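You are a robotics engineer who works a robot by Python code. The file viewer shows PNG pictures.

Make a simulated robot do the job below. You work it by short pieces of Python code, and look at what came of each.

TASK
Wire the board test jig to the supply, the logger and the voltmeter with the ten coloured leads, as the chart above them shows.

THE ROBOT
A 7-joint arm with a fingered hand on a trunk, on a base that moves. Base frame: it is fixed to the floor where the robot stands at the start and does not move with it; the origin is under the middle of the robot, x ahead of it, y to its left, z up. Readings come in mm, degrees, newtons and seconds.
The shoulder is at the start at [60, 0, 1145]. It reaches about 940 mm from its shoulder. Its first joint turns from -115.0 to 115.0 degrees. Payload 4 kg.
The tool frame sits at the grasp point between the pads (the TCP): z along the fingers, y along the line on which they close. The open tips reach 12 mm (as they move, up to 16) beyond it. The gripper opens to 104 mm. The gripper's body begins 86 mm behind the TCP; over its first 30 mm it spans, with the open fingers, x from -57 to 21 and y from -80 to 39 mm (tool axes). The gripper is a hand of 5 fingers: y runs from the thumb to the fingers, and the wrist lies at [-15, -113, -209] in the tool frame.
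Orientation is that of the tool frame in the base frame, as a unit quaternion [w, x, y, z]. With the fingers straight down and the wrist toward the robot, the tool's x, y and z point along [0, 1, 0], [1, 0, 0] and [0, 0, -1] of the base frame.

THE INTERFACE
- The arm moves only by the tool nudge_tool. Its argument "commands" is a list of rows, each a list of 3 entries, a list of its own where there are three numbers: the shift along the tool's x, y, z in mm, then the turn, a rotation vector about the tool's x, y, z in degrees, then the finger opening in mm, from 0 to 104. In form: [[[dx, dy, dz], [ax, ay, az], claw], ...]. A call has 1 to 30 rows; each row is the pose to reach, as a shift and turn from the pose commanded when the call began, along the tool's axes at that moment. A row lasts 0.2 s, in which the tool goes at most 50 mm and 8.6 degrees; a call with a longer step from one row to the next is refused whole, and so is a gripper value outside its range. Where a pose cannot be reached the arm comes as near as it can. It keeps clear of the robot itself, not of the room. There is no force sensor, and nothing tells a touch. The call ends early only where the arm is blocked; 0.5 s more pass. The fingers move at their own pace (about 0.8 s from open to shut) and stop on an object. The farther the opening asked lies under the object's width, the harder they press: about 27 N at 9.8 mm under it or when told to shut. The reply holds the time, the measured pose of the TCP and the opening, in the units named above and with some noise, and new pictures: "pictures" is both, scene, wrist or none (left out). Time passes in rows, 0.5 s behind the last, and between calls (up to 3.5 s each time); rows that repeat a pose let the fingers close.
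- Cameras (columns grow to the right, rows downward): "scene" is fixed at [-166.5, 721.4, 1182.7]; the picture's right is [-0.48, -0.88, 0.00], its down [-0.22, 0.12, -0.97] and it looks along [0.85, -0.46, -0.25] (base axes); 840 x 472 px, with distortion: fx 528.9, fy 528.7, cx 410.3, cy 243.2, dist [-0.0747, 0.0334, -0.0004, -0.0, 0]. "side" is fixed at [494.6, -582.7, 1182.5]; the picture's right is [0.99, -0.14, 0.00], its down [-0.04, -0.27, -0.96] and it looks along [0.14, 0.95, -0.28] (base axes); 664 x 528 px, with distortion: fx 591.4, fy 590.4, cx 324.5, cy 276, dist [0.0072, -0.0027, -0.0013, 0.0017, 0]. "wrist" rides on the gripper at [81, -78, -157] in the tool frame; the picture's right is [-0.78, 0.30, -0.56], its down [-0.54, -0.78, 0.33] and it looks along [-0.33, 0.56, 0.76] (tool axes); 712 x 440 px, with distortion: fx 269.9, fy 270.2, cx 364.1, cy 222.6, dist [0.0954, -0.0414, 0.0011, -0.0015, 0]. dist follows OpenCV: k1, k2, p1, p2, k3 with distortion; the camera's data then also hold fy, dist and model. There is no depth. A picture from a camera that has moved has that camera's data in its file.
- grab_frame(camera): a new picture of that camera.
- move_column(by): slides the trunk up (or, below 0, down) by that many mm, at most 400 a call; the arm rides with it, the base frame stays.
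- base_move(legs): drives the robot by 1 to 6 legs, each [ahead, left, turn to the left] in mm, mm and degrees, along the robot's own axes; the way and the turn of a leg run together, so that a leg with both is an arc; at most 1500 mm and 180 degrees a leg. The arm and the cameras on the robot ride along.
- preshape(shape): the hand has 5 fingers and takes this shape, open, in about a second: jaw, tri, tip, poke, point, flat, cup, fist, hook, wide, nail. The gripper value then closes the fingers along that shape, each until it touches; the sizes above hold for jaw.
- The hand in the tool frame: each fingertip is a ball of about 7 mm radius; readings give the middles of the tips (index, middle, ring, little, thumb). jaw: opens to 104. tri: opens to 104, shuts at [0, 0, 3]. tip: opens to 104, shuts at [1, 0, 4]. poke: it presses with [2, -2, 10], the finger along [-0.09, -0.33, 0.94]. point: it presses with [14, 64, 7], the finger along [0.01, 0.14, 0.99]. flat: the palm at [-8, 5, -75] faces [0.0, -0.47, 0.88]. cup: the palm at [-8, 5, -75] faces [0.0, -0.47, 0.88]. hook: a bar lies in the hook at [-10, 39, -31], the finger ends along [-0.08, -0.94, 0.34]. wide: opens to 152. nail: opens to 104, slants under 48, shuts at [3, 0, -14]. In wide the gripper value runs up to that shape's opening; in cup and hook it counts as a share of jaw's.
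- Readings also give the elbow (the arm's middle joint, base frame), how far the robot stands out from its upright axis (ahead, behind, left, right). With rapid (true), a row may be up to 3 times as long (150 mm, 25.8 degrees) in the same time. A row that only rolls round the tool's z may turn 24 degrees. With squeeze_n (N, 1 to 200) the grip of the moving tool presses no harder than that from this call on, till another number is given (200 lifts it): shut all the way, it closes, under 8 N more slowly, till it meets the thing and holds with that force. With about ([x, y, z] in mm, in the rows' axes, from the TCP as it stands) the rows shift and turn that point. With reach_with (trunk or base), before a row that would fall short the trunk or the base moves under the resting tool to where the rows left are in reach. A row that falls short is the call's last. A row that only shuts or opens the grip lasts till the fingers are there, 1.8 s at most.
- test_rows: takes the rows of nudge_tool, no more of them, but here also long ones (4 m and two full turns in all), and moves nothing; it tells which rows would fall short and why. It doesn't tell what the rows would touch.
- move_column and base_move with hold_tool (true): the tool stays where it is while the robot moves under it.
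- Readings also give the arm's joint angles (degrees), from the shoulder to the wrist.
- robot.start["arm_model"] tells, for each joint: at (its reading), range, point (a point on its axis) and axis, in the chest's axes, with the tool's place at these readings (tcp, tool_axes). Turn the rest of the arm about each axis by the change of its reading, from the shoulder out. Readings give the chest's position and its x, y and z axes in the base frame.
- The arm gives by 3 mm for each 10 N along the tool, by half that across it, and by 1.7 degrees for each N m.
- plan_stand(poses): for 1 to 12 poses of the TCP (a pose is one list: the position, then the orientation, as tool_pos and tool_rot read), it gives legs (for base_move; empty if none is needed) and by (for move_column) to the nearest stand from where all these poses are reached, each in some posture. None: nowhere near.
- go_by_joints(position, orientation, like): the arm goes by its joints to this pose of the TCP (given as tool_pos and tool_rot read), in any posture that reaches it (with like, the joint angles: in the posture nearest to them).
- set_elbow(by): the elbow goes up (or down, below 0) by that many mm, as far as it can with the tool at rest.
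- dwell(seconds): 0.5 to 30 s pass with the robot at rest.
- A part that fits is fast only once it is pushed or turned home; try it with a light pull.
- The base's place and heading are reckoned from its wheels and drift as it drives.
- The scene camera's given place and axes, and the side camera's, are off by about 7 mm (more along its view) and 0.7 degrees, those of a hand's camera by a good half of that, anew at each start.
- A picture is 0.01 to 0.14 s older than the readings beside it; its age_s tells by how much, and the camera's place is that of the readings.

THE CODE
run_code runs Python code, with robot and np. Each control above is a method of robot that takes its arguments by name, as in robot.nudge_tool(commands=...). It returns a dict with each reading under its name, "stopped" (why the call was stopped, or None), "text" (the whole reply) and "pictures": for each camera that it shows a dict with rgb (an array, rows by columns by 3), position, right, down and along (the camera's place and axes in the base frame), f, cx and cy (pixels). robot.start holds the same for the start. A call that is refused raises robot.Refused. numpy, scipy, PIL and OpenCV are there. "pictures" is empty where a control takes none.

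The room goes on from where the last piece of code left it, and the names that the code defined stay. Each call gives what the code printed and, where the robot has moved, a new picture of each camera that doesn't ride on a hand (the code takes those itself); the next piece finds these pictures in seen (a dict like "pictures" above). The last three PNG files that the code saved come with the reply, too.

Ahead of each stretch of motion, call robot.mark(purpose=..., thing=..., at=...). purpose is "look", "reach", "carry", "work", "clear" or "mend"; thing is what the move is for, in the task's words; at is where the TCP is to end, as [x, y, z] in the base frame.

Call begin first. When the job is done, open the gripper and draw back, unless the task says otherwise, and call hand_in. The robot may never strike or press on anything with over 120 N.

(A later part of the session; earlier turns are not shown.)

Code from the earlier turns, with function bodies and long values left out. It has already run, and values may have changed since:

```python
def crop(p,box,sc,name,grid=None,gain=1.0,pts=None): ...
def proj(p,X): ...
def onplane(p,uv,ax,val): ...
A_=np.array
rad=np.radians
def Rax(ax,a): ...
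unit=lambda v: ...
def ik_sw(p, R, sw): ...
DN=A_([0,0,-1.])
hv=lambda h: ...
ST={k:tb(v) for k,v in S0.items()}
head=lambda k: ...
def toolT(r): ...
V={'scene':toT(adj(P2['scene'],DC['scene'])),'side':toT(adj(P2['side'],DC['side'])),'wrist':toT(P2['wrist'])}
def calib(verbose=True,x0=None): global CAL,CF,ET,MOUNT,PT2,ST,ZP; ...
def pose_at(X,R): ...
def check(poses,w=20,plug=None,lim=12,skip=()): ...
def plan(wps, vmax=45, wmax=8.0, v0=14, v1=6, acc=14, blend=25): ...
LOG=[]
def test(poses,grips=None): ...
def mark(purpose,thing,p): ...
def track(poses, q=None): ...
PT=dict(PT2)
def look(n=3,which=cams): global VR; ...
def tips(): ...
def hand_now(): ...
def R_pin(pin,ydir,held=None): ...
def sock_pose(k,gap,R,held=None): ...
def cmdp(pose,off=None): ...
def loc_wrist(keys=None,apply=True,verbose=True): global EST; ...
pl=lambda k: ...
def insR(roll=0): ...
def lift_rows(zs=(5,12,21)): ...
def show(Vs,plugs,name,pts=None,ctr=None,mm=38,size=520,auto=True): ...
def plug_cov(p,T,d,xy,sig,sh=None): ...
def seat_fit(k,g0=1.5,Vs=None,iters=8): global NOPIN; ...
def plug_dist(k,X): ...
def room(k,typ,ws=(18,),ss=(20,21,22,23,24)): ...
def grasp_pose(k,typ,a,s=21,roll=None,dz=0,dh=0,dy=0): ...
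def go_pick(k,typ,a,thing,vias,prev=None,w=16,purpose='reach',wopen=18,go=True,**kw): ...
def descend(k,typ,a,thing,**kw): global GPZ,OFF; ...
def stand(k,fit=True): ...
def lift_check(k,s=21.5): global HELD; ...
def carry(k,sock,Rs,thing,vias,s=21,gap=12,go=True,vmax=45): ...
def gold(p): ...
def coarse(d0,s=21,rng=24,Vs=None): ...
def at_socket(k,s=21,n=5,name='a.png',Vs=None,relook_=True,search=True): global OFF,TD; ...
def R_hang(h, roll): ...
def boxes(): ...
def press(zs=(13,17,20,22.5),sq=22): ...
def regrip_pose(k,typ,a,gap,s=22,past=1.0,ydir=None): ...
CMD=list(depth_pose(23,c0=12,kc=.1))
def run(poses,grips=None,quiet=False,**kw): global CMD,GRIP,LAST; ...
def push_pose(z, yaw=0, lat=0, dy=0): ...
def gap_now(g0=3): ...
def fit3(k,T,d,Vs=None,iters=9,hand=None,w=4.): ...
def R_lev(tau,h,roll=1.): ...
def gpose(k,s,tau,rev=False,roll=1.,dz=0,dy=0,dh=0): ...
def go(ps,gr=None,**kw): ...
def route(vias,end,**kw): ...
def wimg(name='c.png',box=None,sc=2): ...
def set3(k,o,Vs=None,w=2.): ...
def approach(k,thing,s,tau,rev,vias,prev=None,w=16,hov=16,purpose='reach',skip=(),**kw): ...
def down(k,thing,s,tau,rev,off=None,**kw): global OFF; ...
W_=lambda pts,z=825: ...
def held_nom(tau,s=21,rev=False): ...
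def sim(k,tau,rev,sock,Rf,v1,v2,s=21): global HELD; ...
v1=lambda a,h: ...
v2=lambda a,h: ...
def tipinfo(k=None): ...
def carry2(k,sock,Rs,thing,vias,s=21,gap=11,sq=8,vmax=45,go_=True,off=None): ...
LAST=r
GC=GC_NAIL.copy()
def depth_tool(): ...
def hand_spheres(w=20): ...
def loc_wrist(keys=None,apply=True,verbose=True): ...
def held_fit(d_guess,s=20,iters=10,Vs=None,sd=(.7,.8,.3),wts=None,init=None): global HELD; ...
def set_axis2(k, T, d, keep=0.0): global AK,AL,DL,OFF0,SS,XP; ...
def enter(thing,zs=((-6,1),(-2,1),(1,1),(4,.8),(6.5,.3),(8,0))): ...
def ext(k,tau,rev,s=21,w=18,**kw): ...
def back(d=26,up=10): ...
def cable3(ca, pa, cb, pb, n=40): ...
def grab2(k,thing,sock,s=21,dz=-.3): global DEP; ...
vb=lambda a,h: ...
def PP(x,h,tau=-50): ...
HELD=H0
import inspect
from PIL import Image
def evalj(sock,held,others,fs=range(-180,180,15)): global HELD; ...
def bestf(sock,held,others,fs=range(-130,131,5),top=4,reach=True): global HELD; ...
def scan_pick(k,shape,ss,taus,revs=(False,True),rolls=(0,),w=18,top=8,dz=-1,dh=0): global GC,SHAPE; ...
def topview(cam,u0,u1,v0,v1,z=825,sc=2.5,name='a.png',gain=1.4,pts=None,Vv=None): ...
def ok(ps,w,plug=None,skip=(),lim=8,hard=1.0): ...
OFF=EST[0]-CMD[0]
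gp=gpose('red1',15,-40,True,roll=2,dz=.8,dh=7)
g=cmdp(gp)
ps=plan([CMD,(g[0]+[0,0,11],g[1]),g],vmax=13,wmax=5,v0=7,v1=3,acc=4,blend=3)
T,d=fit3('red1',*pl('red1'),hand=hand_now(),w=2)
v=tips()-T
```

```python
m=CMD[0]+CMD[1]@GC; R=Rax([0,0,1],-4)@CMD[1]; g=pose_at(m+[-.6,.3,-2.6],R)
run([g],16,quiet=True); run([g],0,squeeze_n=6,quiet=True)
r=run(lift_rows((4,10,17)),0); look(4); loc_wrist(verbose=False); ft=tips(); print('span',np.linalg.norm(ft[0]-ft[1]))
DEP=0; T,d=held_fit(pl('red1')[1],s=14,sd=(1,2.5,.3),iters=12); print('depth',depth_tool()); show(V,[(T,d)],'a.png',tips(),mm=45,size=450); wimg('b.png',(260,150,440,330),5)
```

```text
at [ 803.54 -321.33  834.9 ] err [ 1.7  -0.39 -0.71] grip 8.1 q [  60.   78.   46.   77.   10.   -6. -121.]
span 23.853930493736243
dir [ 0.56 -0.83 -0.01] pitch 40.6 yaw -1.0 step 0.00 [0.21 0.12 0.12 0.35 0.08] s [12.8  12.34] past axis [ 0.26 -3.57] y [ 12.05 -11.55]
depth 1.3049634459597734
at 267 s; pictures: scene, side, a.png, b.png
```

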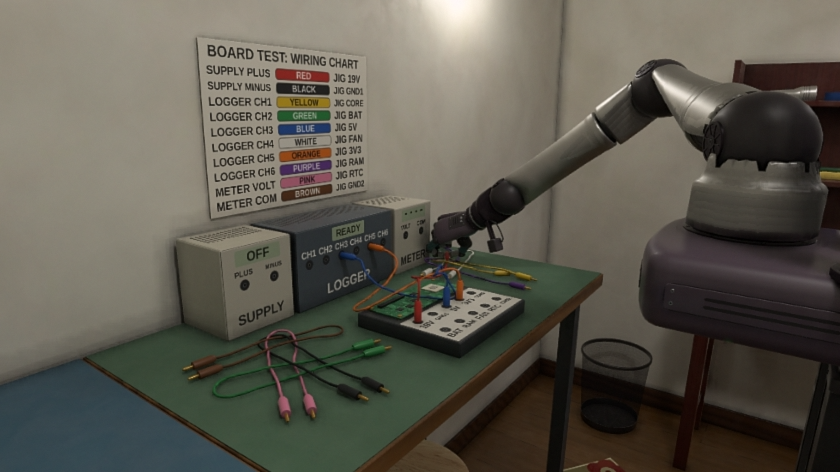

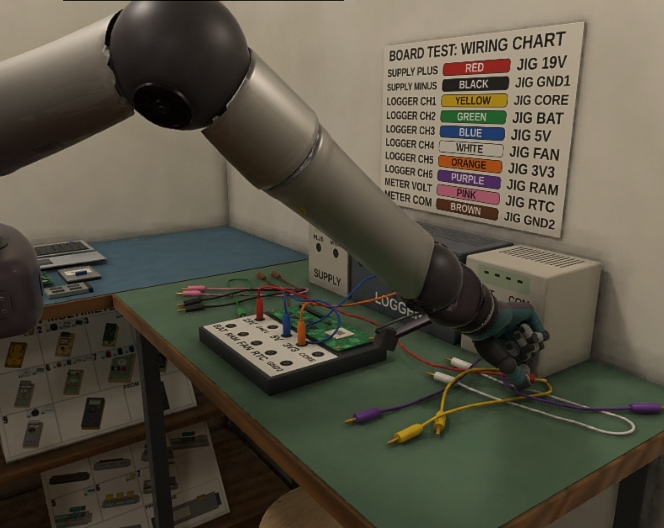

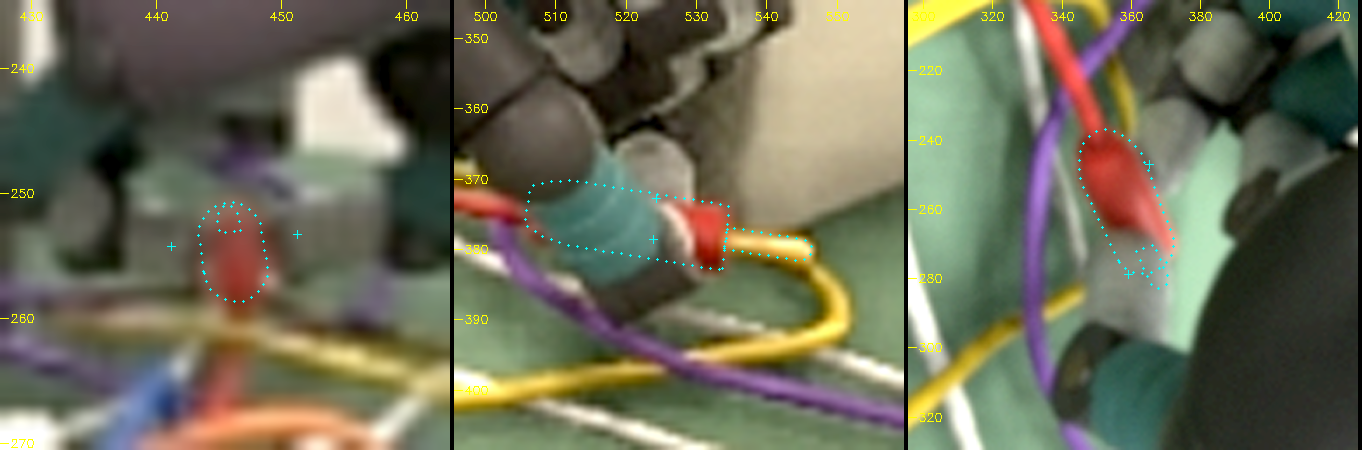

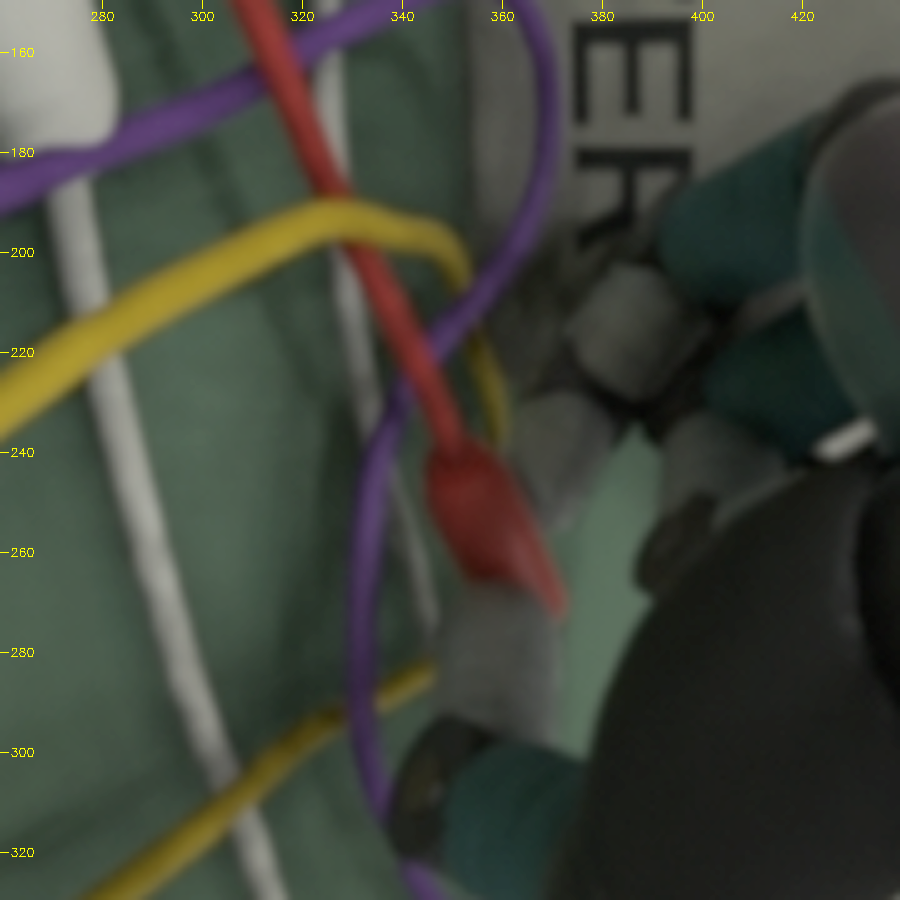

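```python
def HP(x,h,pitch=0,roll=0):
    # pose with the held plug's pinch at x, the pin at heading h and pitched up
    d=hv(h)*np.cos(rad(pitch))+A_([0,0,1.])*np.sin(rad(pitch)); sg=-1 if HELD[1][0]>0 else 1
    return pose_at(A_(x,float),R_pin(d,hv(h+90*sg)*np.cos(rad(roll))-DN*np.sin(rad(roll))))
w1=HP([786,-308,860],-68,10); w2=HP([756,-296,858],-95,6); w3=HP([742,-289,846],-108,-3)
ps=plan([CMD,w1,w2,w3],vmax=30,v0=10,v1=6,acc=8,blend=10)
if ok(ps,10,HELD,('red1',),lim=14):
    print([(p+R@A_([80,-80,-171.])).round() for p,R in ps])
    mark('mend','red lead',HP([742,-289,830],-108)[0]); go(ps,0,squeeze_n=7); look(4); wimg('b.png',(200,100,460,360),4); crop(np.clip(V['side']['rgb'],0,255).astype('uint8'),(420,330,590,440),7,'a.png',grid=10,gain=1.4)
```

```text
11 {('instr', 'mid'): (6.0, 0), ('instr', 'index'): (6.8, 0), ('instr', 'ring'): (8.0, 0)} reach ok
[array([ 637., -221.,  911.]), array([ 639., -208.,  908.]), array([ 643., -191.,  903.]), array([ 651., -172.,  901.]), array([ 661., -154.,  904.]), array([ 672., -139.,  906.]), array([ 685., -126.,  909.]), array([ 696., -120.,  914.]), array([ 704., -117.,  919.]), array([ 709., -116.,  922.]), array([ 711., -116.,  923.])]
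at [ 738.6  -299.36  836.4 ] err [-0.15  0.31  0.11] grip 7.4 q [  47.   75.   46.   85.   51.  -58. -114.]
at 270 s; pictures: scene, side, b.png, a.png
```

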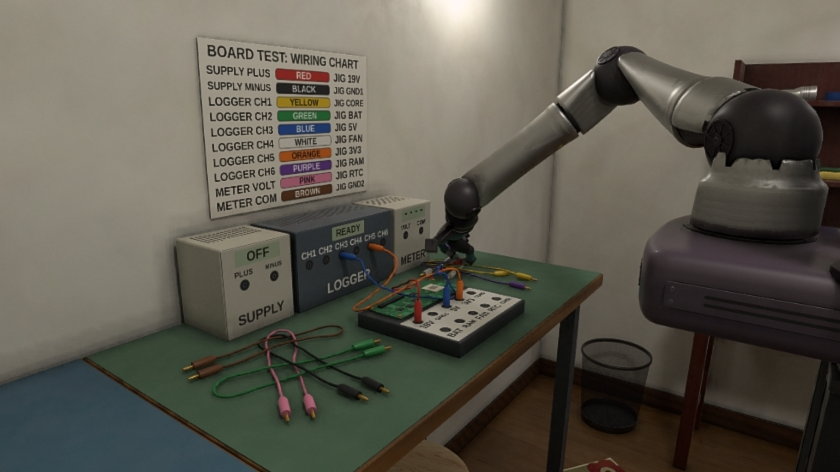

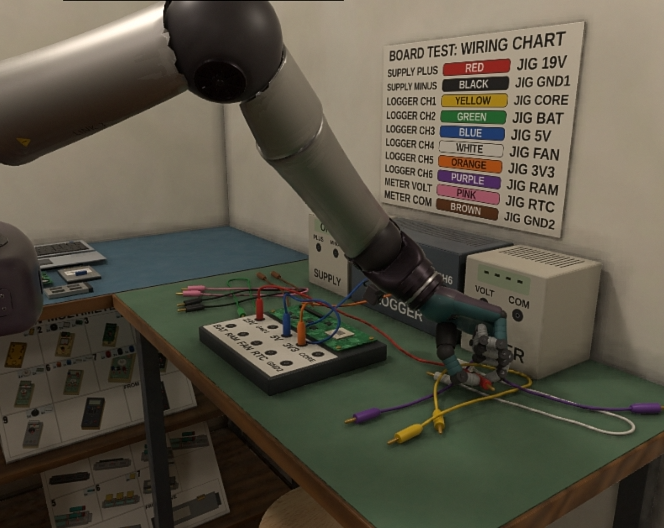

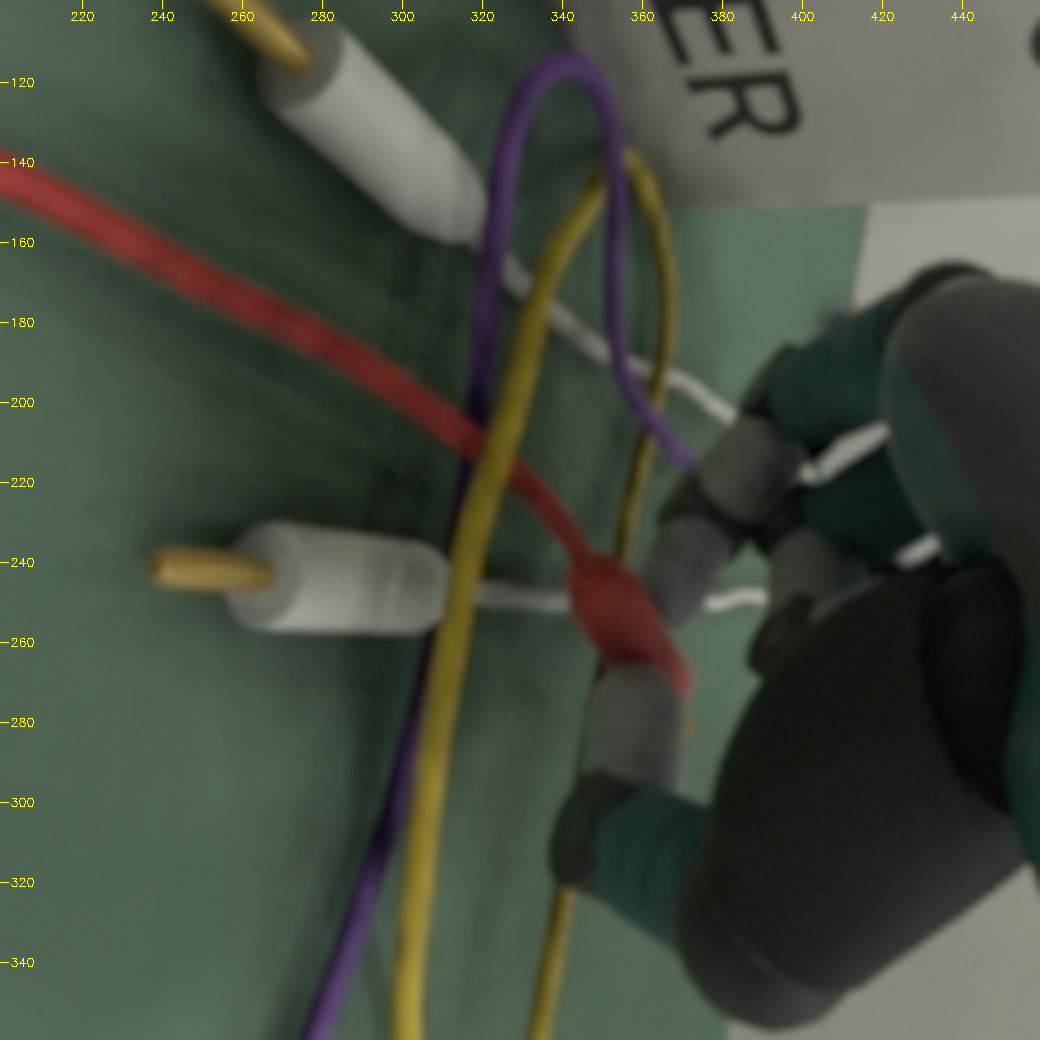

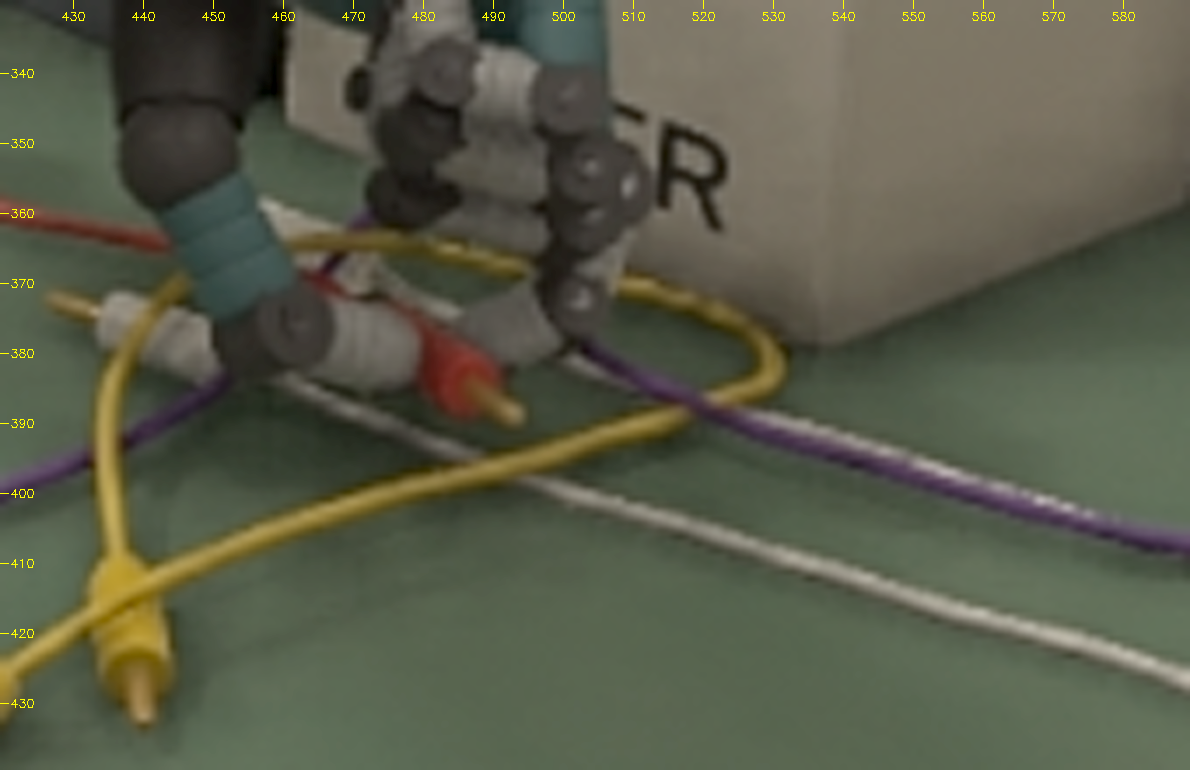

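```python
p,R=toolT(LAST); Tt=p+R@HELD[0]; dd=R@HELD[1]; print(Tt,Tt-dd*50)
a=topview('side',640,860,-400,-170,z=824,sc=3,name=None,pts=[Tt,Tt-dd*15,Tt-dd*50]); b=topview('wrist',640,860,-400,-170,z=824,sc=3,name=None,pts=[Tt,Tt-dd*15,Tt-dd*50]); Image.fromarray(np.hstack([a,b])).save('a.png')
```

```text
[ 732.14 -314.35  843.35] [ 747.71 -266.91  845.97]
at 270 s; pictures: a.png
```

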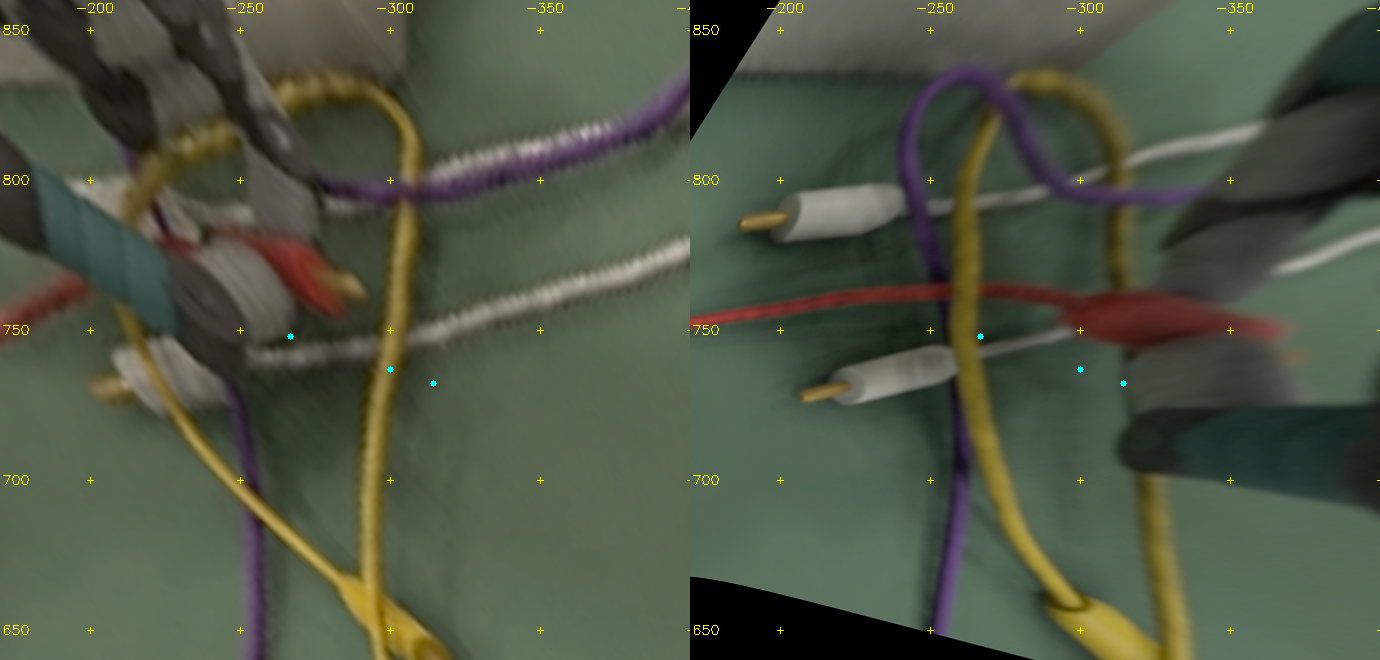

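```python
w1=HP([757,-276,842],-98,-2); w2=HP([759,-274,828.6],-96,-1)
ps=plan([CMD,w1,w2],vmax=14,v0=8,v1=3,acc=6,blend=4)
if ok(ps,10,HELD,('red1',),lim=10):
    mark('mend','red lead',w2[0]); go(ps,0); run([CMD],16,quiet=True)
    X=CMD[0]+CMD[1]@HELD[0]; dd=CMD[1]@HELD[1]; PT['red1']=(X,X-dd*50)
    look(4); wimg('b.png',(200,100,460,360),4); crop(np.clip(V['side']['rgb'],0,255).astype('uint8'),(420,330,590,440),7,'a.png',grid=10,gain=1.4)
    T,d=fit3('purple2',*pl('purple2'),Vs={'side':V['side']},w=1.5) if False else pl('purple2')
    print(proj(V['side'],A_([T,T-d*50])))
    crop(np.clip(V['side']['rgb'],0,255).astype('uint8'),(604,385,664,430),12,'c.png',grid=10,gain=1.4,pts=proj(V['side'],A_([T,T-d*15,T-d*50])))
```

```text
4 {('table', 'plug'): (0.5, 3), ('table', 'index'): (0.8, 3), ('table', 'thumb'): (1.6, 3), ('table', 'pin'): (4.4, 3), ('white2', 'thumb'): (7.1, 3)} reach ok
at [ 758.64 -282.65  821.1 ] err [0.64 2.79 1.82] grip 7.4 q [  47.   76.   45.   86.   42.  -51. -116.]
[[673.39 408.04]
 [628.1  402.91]]
at 273 s; pictures: scene, side, b.png, a.png, c.png
```

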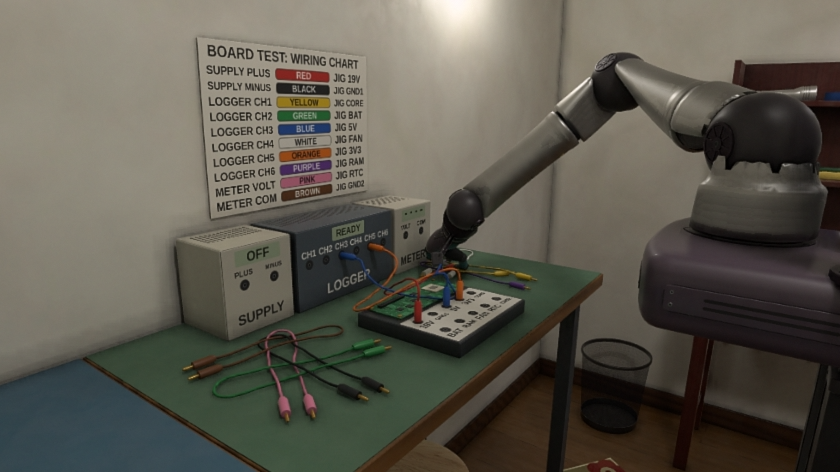

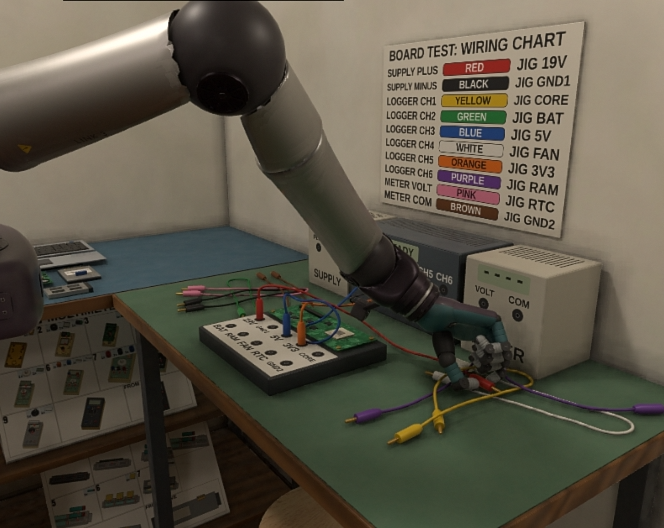

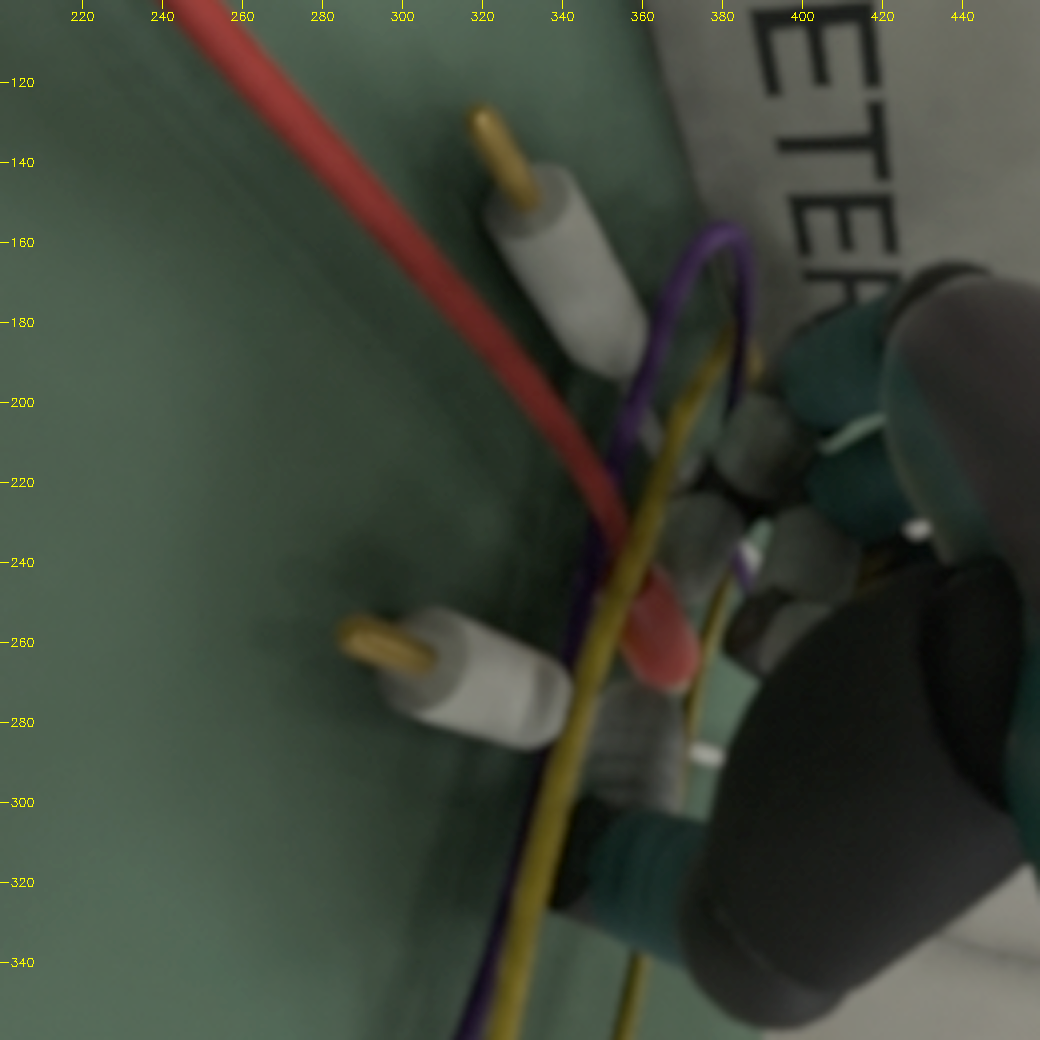

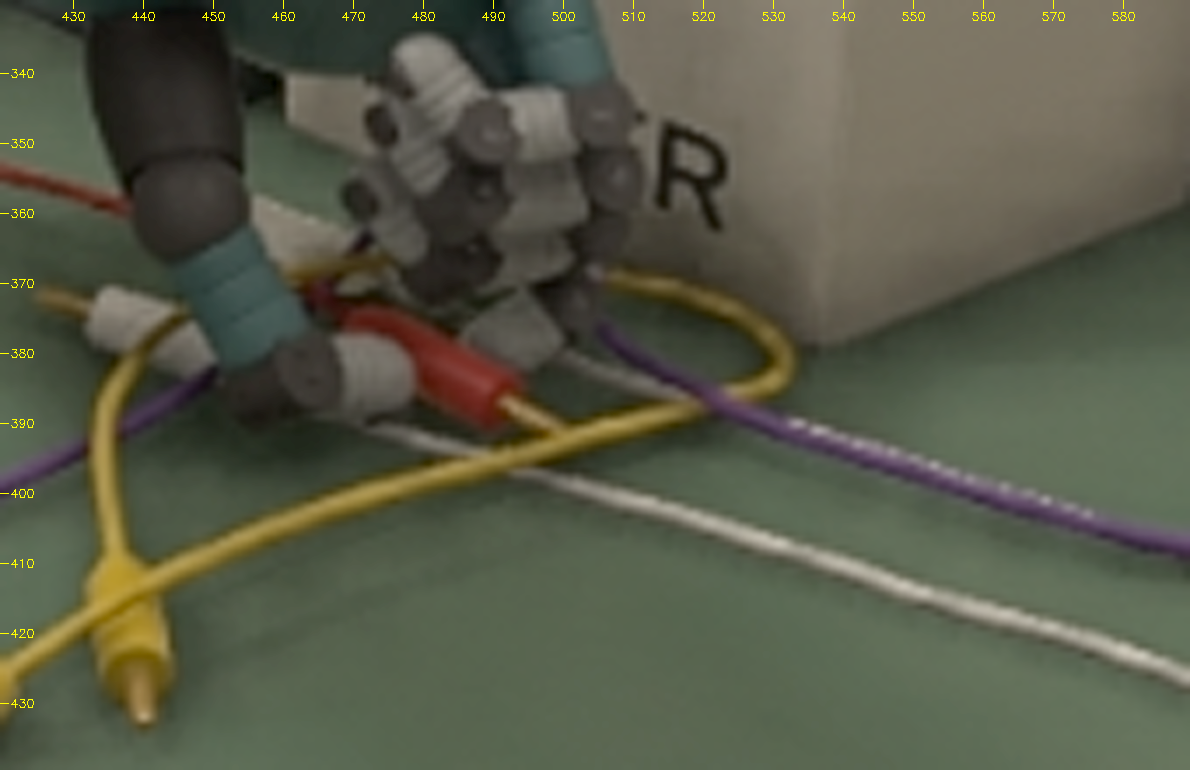

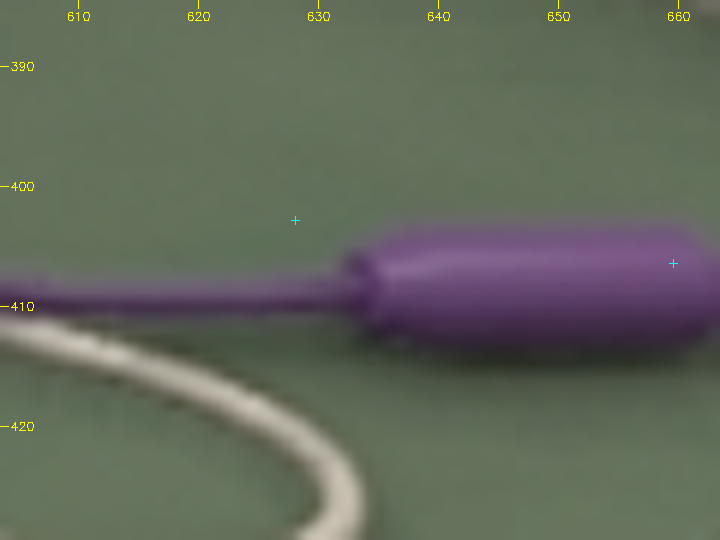

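```python
a,b=onplane(V['side'],[(632.5,408.1),(660,408.8)],2,ZP); d=unit(b-a); PT['purple2']=(a+d*50,a); print(PT['purple2'],head('purple2'))
print(approach('purple2','purple lead',22,-50,True,lambda a,h:[(a+[0,0,24],0),(A_([785,-370,866.]),.5),(h+[-14,6,16],.95)],prev='red lead',w=18,hov=16,purpose='reach',skip=('red1',),roll=1e-6,dz=-1))
wimg('b.png',(260,170,460,340),5)
```

```text
(array([ 897.71, -453.54,  826.61]), array([ 858.42, -422.6 ,  826.61])) -38.215045238251705
11 {} reach ok
at [ 879.39 -438.71  836.  ] err [ 0.76 -0.54 -0.92] grip 18.4 q [  52.   96.   56.   28.    3.   32. -143.]
loc: none
est-cmd [ 0.74 -0.38 -1.23]
purple2 [ 903.56 -449.88  825.44] [ 860.91 -423.79  826.2 ] head -31.5 pitch -0.9 0.0
moved [ 5.85  3.66 -1.18]
True
at 276 s; pictures: scene, side, a.png, b.png
```

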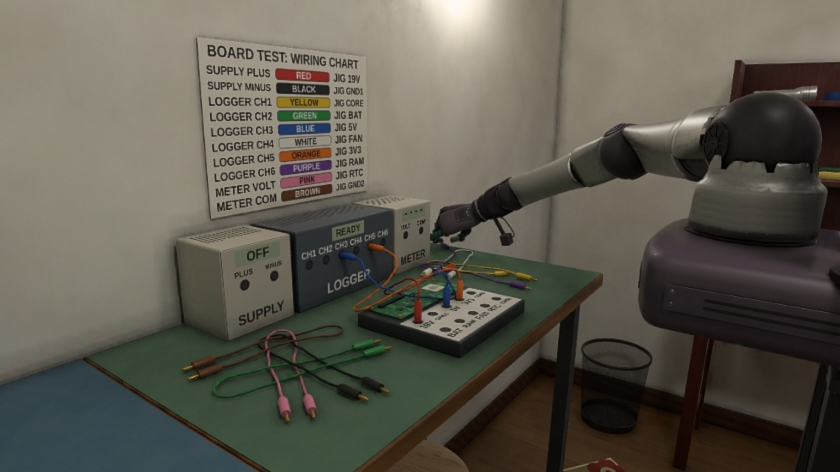

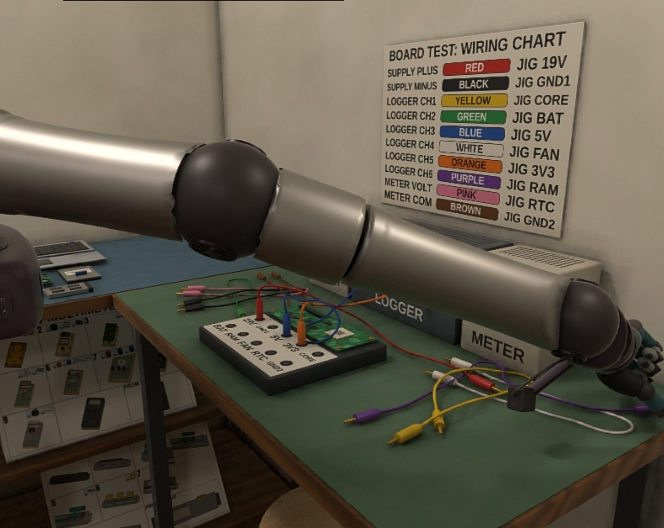

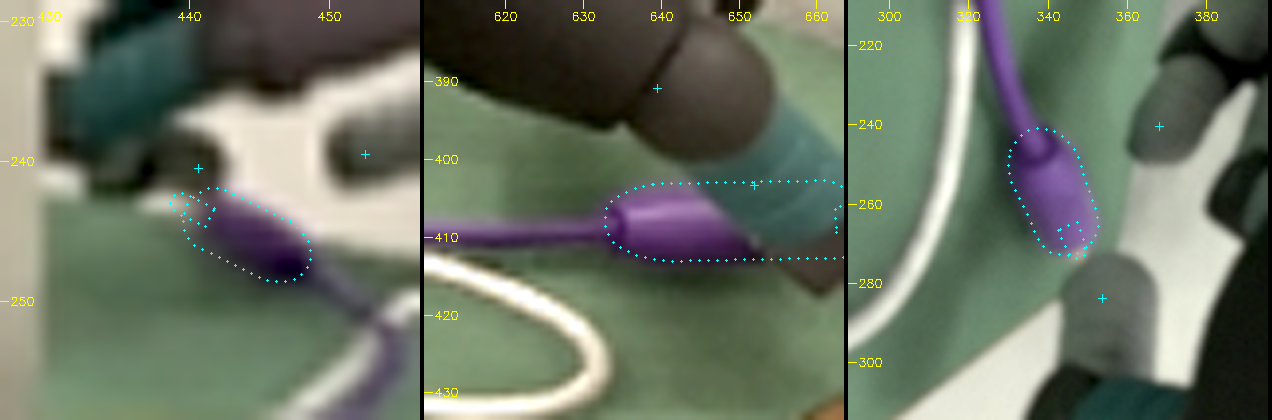

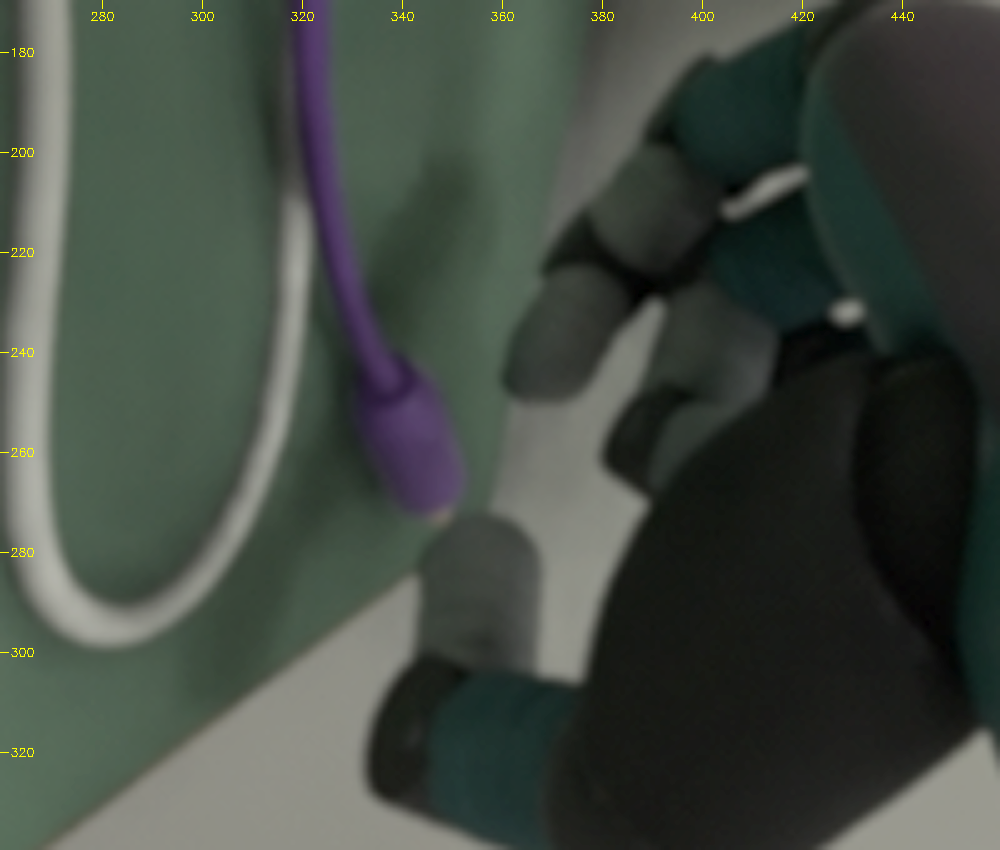

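```python
OFF=EST[0]-CMD[0]; gp=gpose('purple2',22,-50,True,roll=1e-6,dz=-1.2,dh=-3); print(test([cmdp(gp)])[:250]); print(track([cmdp(gp)]).round())
if test([cmdp(gp)]).startswith('every'):
    down('purple2','purple lead',22,-50,True,roll=1e-6,dz=-1.2,dh=-3)
```

```text
every row is in reach
fingertips at the last pose, as now bent (base frame): [[975.0, 11.0, 829.0], [955.0, -6.0, 859.0], [957.0, -10.0, 877.0], [960.0, -11.0, 890.0], [969.0, -22.0, 829.0]]
[[  48.  100.   55.   18.    5.   41. -147.]]
loc: none
  give [1.02 0.55 0.73] tips z [827.05 829.22] lateral [-16.69  16.22] s [20.91 21.63] span 33.0 [  3.8  15.7 -14.1   1.5 -17.2 -14.7]
at 277 s; pictures: scene, side
```

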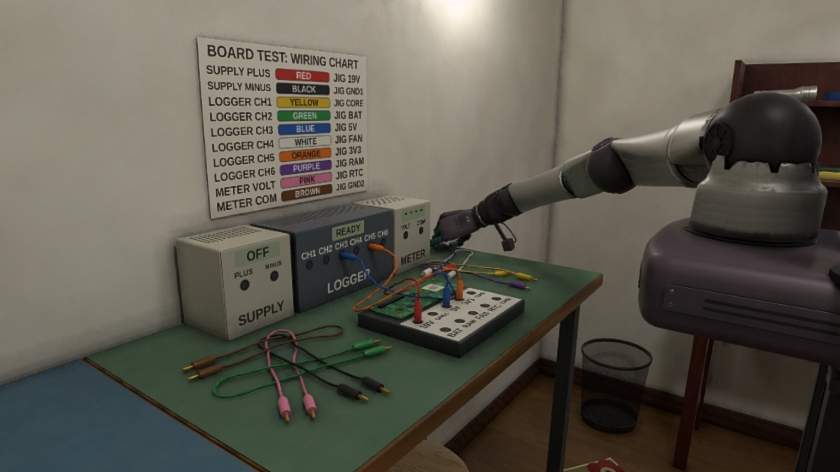

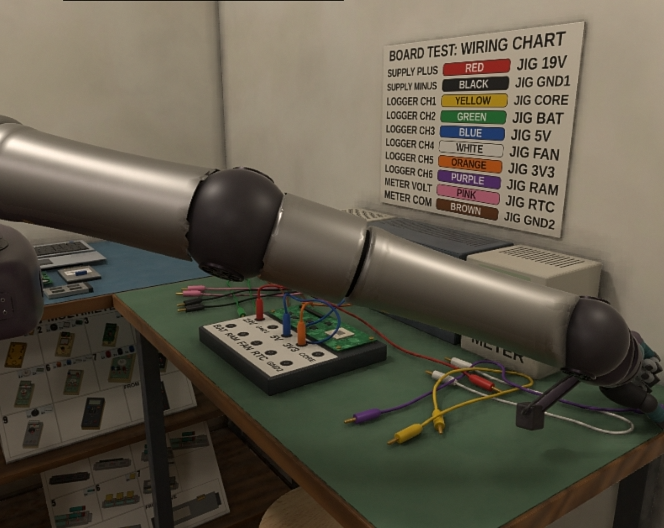

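```python
print(grab2('purple2','purple lead','CH6',s=21.5,dz=-.6))
bestf('CH6',HELD,[],fs=range(-30,41,5),top=8)
```

```text
loc: none
lifted: span 23.3 grip 8.3
dir [ 0.89 -0.45 -0.08] pitch 53.9 yaw 7.5 step 0.00 [1.17 0.65 0.23 1.29 0.23] s [17.38 20.99] past axis [-3.12  0.48] y [  7.11 -16.19]
depth 1.8
True
CH6 15 clear 5.7 margin 40 [ 27.  66.   0.  78. -83. -62. -16.] [(('CH5', 'index'), (5.7, 1)), (('instr', 'ring'), (5.7, 2))]
CH6 20 clear 5.7 margin 40 [ 28.  68.   0.  76. -83. -66. -13.] [(('instr', 'ring'), (5.7, 2)), (('instr', 'lit'), (5.9, 2))]
CH6 25 clear 5.7 margin 40 [ 29.  70.  -0.  74. -82. -69. -10.] [(('instr', 'ring'), (5.7, 2)), (('instr', 'lit'), (5.9, 2))]
CH6 30 clear 5.7 margin 40 [ 29.  72.  -0.  72. -80. -73.  -7.] [(('instr', 'ring'), (5.7, 2)), (('instr', 'lit'), (5.9, 2))]
CH6 35 clear 5.7 margin 40 [ 36.  74.  10.  71. -87. -70.  -4.] [(('instr', 'ring'), (5.7, 2)), (('instr', 'lit'), (5.9, 2))]
CH6 40 clear 5.7 margin 40 [ 36.  76.  10.  69. -86. -74.  -2.] [(('instr', 'ring'), (5.7, 2)), (('instr', 'lit'), (5.9, 2))]
CH6 10 clear 3.0 margin 40 [ 26.  64.   0.  79. -84. -58. -19.] [(('CH5', 'index'), (3.0, 1)), (('instr', 'ring'), (5.7, 2))]
CH6 5 clear -0.1 margin 40 [ 25.  62.   0.  81. -84. -54. -22.] [(('CH5', 'index'), (-0.1, 1)), (('instr', 'ring'), (5.7, 2))]
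at 280 s; pictures: scene, side, a.png
```

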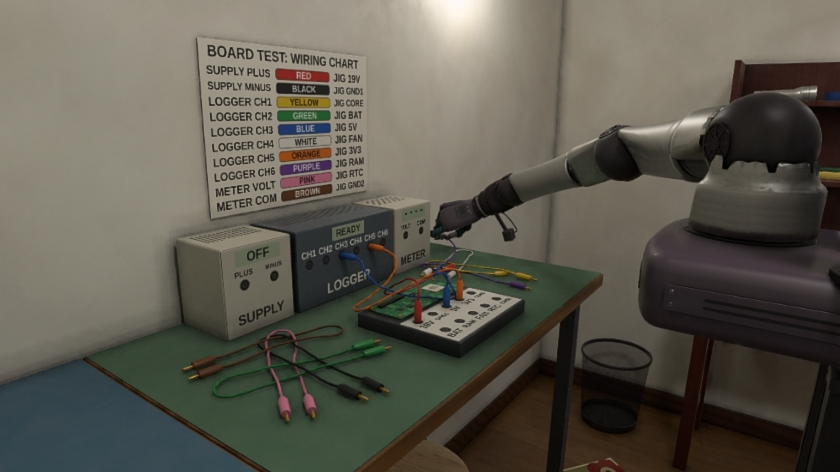

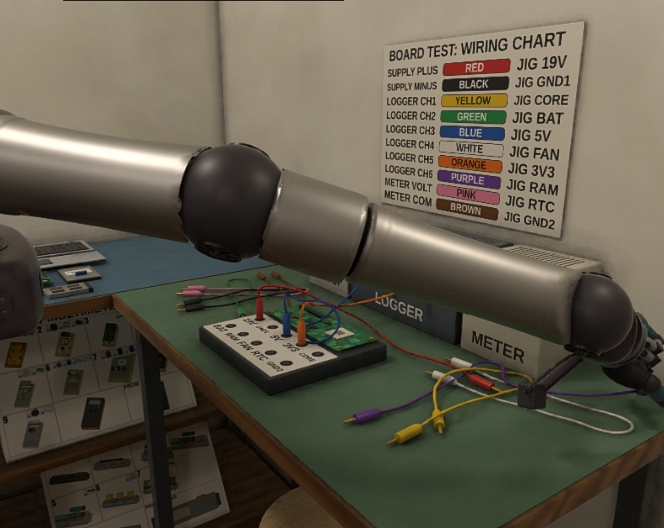

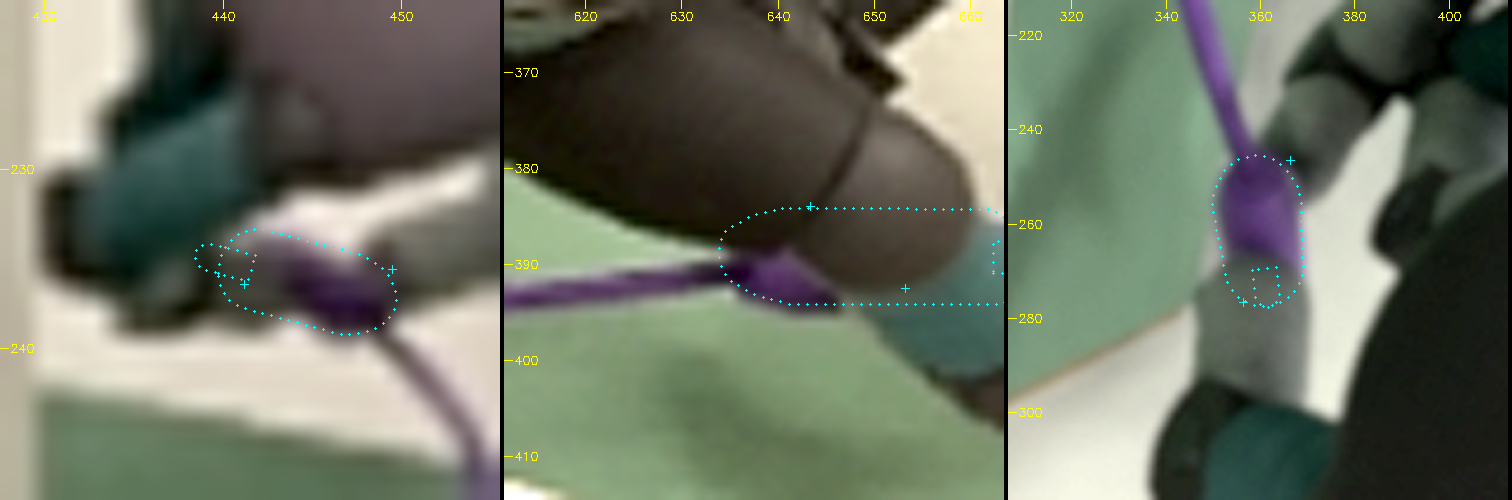

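```python
HELD=held_nom(-52,21.5,True); DEP=1.5
Rs=insR(15); hov=cmdp(sock_pose('CH6',11,Rs),A_([-.4,-.8,-1.]))
for nm,ws in (('direct',[HP([835,-412,905],-35),HP([775,-340,995],-25),HP([765,-235,1025],-8,0,-8)]),('flip',[HP([835,-405,900],-52,-5),HP([780,-335,990],-50,-12),HP([765,-235,1025],-22,-10,-10)])):
    ps=plan([CMD]+ws+[(hov[0]+[-22,-10,50],Rs),hov],v0=12,v1=4,acc=10)
    print(nm); ok(ps,10,HELD,('purple2',),lim=14); print(track(ps)[::2].round())
print(Rs[:,1])
```

```text
direct
15 {('CH5', 'index'): (9.7, 14), ('instr', 'pin'): (11.0, 14)} reach ok
[[  53.   94.   55.   30.    4.   35. -145.]
 [  62.   85.   56.   50.    5.   27. -145.]
 [  71.   76.   59.   68.    3.   26. -143.]
 [  74.   69.   64.   79.   -3.   29. -141.]
 [  72.   67.   65.   85.   -2.   32. -145.]
 [  69.   76.   62.   85.   16.   35. -160.]
 [  64.   82.   58.   80.   23.   37. -167.]
 [  62.   84.   58.   78.   23.   37. -169.]]
flip
18 {('CH5', 'index'): (9.7, 17), ('instr', 'pin'): (11.0, 17)} reach ok
[[  53.   94.   55.   30.    3.   34. -143.]
 [  58.   84.   50.   50.    4.   17. -132.]
 [  59.   68.   42.   70.   10.    8. -119.]
 [  62.   57.   45.   81.    5.   13. -111.]
 [  62.   53.   47.   84.    7.   21. -123.]
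 [  65.   56.   54.   86.    6.   27. -132.]
 [  70.   72.   65.   87.    3.   30. -142.]
 [  66.   80.   60.   83.   22.   37. -165.]
 [  63.   83.   58.   79.   23.   37. -169.]]
[0.   0.97 0.26]
at 280 s; pictures: scene, side
```

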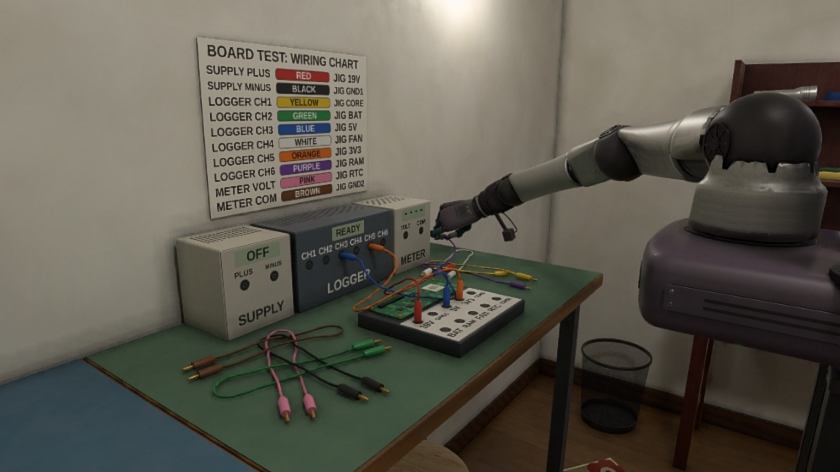

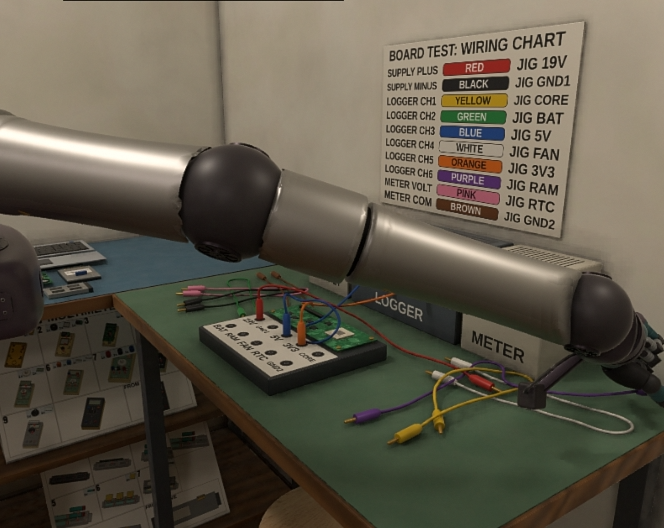

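```python
for nm,ws in (('A',[HP([835,-405,895],-50,-15),HP([785,-345,960],-55,-32),HP([770,-260,1015],-30,-40,-15),HP([765,-180,1000],-5,-22,-18)]),
              ('B',[HP([835,-405,895],-55,-10),HP([785,-345,950],-62,-22),HP([770,-270,1010],-40,-32,-25),HP([765,-190,1010],-10,-18,-25)]),
              ('C',[HP([835,-405,895],-55,-10),HP([785,-345,950],-62,-22),HP([770,-270,1010],-40,-32,25),HP([765,-190,1010],-10,-18,25)])):
    ps=plan([CMD]+ws+[(hov[0]+[-22,-10,45],Rs),hov],v0=12,v1=4,acc=10)
    print(nm); ok(ps,10,HELD,('purple2',),lim=14); print(track(ps)[::2].round())
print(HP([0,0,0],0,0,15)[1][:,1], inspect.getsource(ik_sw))
```

```text
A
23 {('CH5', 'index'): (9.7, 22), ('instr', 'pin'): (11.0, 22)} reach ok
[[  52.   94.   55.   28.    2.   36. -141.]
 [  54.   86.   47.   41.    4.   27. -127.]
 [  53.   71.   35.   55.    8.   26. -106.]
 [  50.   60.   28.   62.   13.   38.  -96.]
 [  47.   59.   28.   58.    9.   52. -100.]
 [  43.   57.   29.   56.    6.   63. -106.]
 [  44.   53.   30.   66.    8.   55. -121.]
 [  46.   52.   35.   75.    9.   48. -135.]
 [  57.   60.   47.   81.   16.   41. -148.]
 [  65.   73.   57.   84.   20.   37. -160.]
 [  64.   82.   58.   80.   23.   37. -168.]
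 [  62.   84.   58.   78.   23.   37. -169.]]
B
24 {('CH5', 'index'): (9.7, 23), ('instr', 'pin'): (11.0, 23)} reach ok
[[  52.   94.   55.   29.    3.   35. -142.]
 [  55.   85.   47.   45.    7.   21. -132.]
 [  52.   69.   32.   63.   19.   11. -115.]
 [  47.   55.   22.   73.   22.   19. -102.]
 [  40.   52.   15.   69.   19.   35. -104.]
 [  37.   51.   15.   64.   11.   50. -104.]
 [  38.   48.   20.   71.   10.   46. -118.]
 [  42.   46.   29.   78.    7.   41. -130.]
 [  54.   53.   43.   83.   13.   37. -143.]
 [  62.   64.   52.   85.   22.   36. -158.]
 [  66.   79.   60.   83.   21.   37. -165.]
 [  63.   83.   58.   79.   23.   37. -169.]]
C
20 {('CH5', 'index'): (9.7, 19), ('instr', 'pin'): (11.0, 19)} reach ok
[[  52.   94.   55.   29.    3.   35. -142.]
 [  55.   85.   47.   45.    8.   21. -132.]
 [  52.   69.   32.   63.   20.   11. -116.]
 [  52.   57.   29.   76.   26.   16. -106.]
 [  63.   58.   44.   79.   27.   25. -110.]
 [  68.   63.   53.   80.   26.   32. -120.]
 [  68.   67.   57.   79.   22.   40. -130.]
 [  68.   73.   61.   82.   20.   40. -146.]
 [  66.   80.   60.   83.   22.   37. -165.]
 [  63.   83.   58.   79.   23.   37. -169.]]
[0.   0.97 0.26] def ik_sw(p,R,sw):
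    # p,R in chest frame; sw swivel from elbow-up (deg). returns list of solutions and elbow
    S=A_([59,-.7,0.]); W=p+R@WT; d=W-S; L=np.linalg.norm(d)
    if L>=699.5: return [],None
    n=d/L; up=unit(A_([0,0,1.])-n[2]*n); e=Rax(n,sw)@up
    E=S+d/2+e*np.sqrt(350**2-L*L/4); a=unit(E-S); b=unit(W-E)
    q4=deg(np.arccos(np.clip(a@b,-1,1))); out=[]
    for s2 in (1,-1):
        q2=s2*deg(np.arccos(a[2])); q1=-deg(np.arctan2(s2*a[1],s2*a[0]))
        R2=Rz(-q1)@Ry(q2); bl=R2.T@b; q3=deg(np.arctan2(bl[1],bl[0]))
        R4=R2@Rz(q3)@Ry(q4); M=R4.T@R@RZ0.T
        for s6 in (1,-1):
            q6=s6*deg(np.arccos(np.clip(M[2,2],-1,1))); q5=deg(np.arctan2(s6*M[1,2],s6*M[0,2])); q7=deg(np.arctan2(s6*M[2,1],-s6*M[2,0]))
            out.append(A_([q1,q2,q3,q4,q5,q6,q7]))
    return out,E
at 280 s; pictures: scene, side
```

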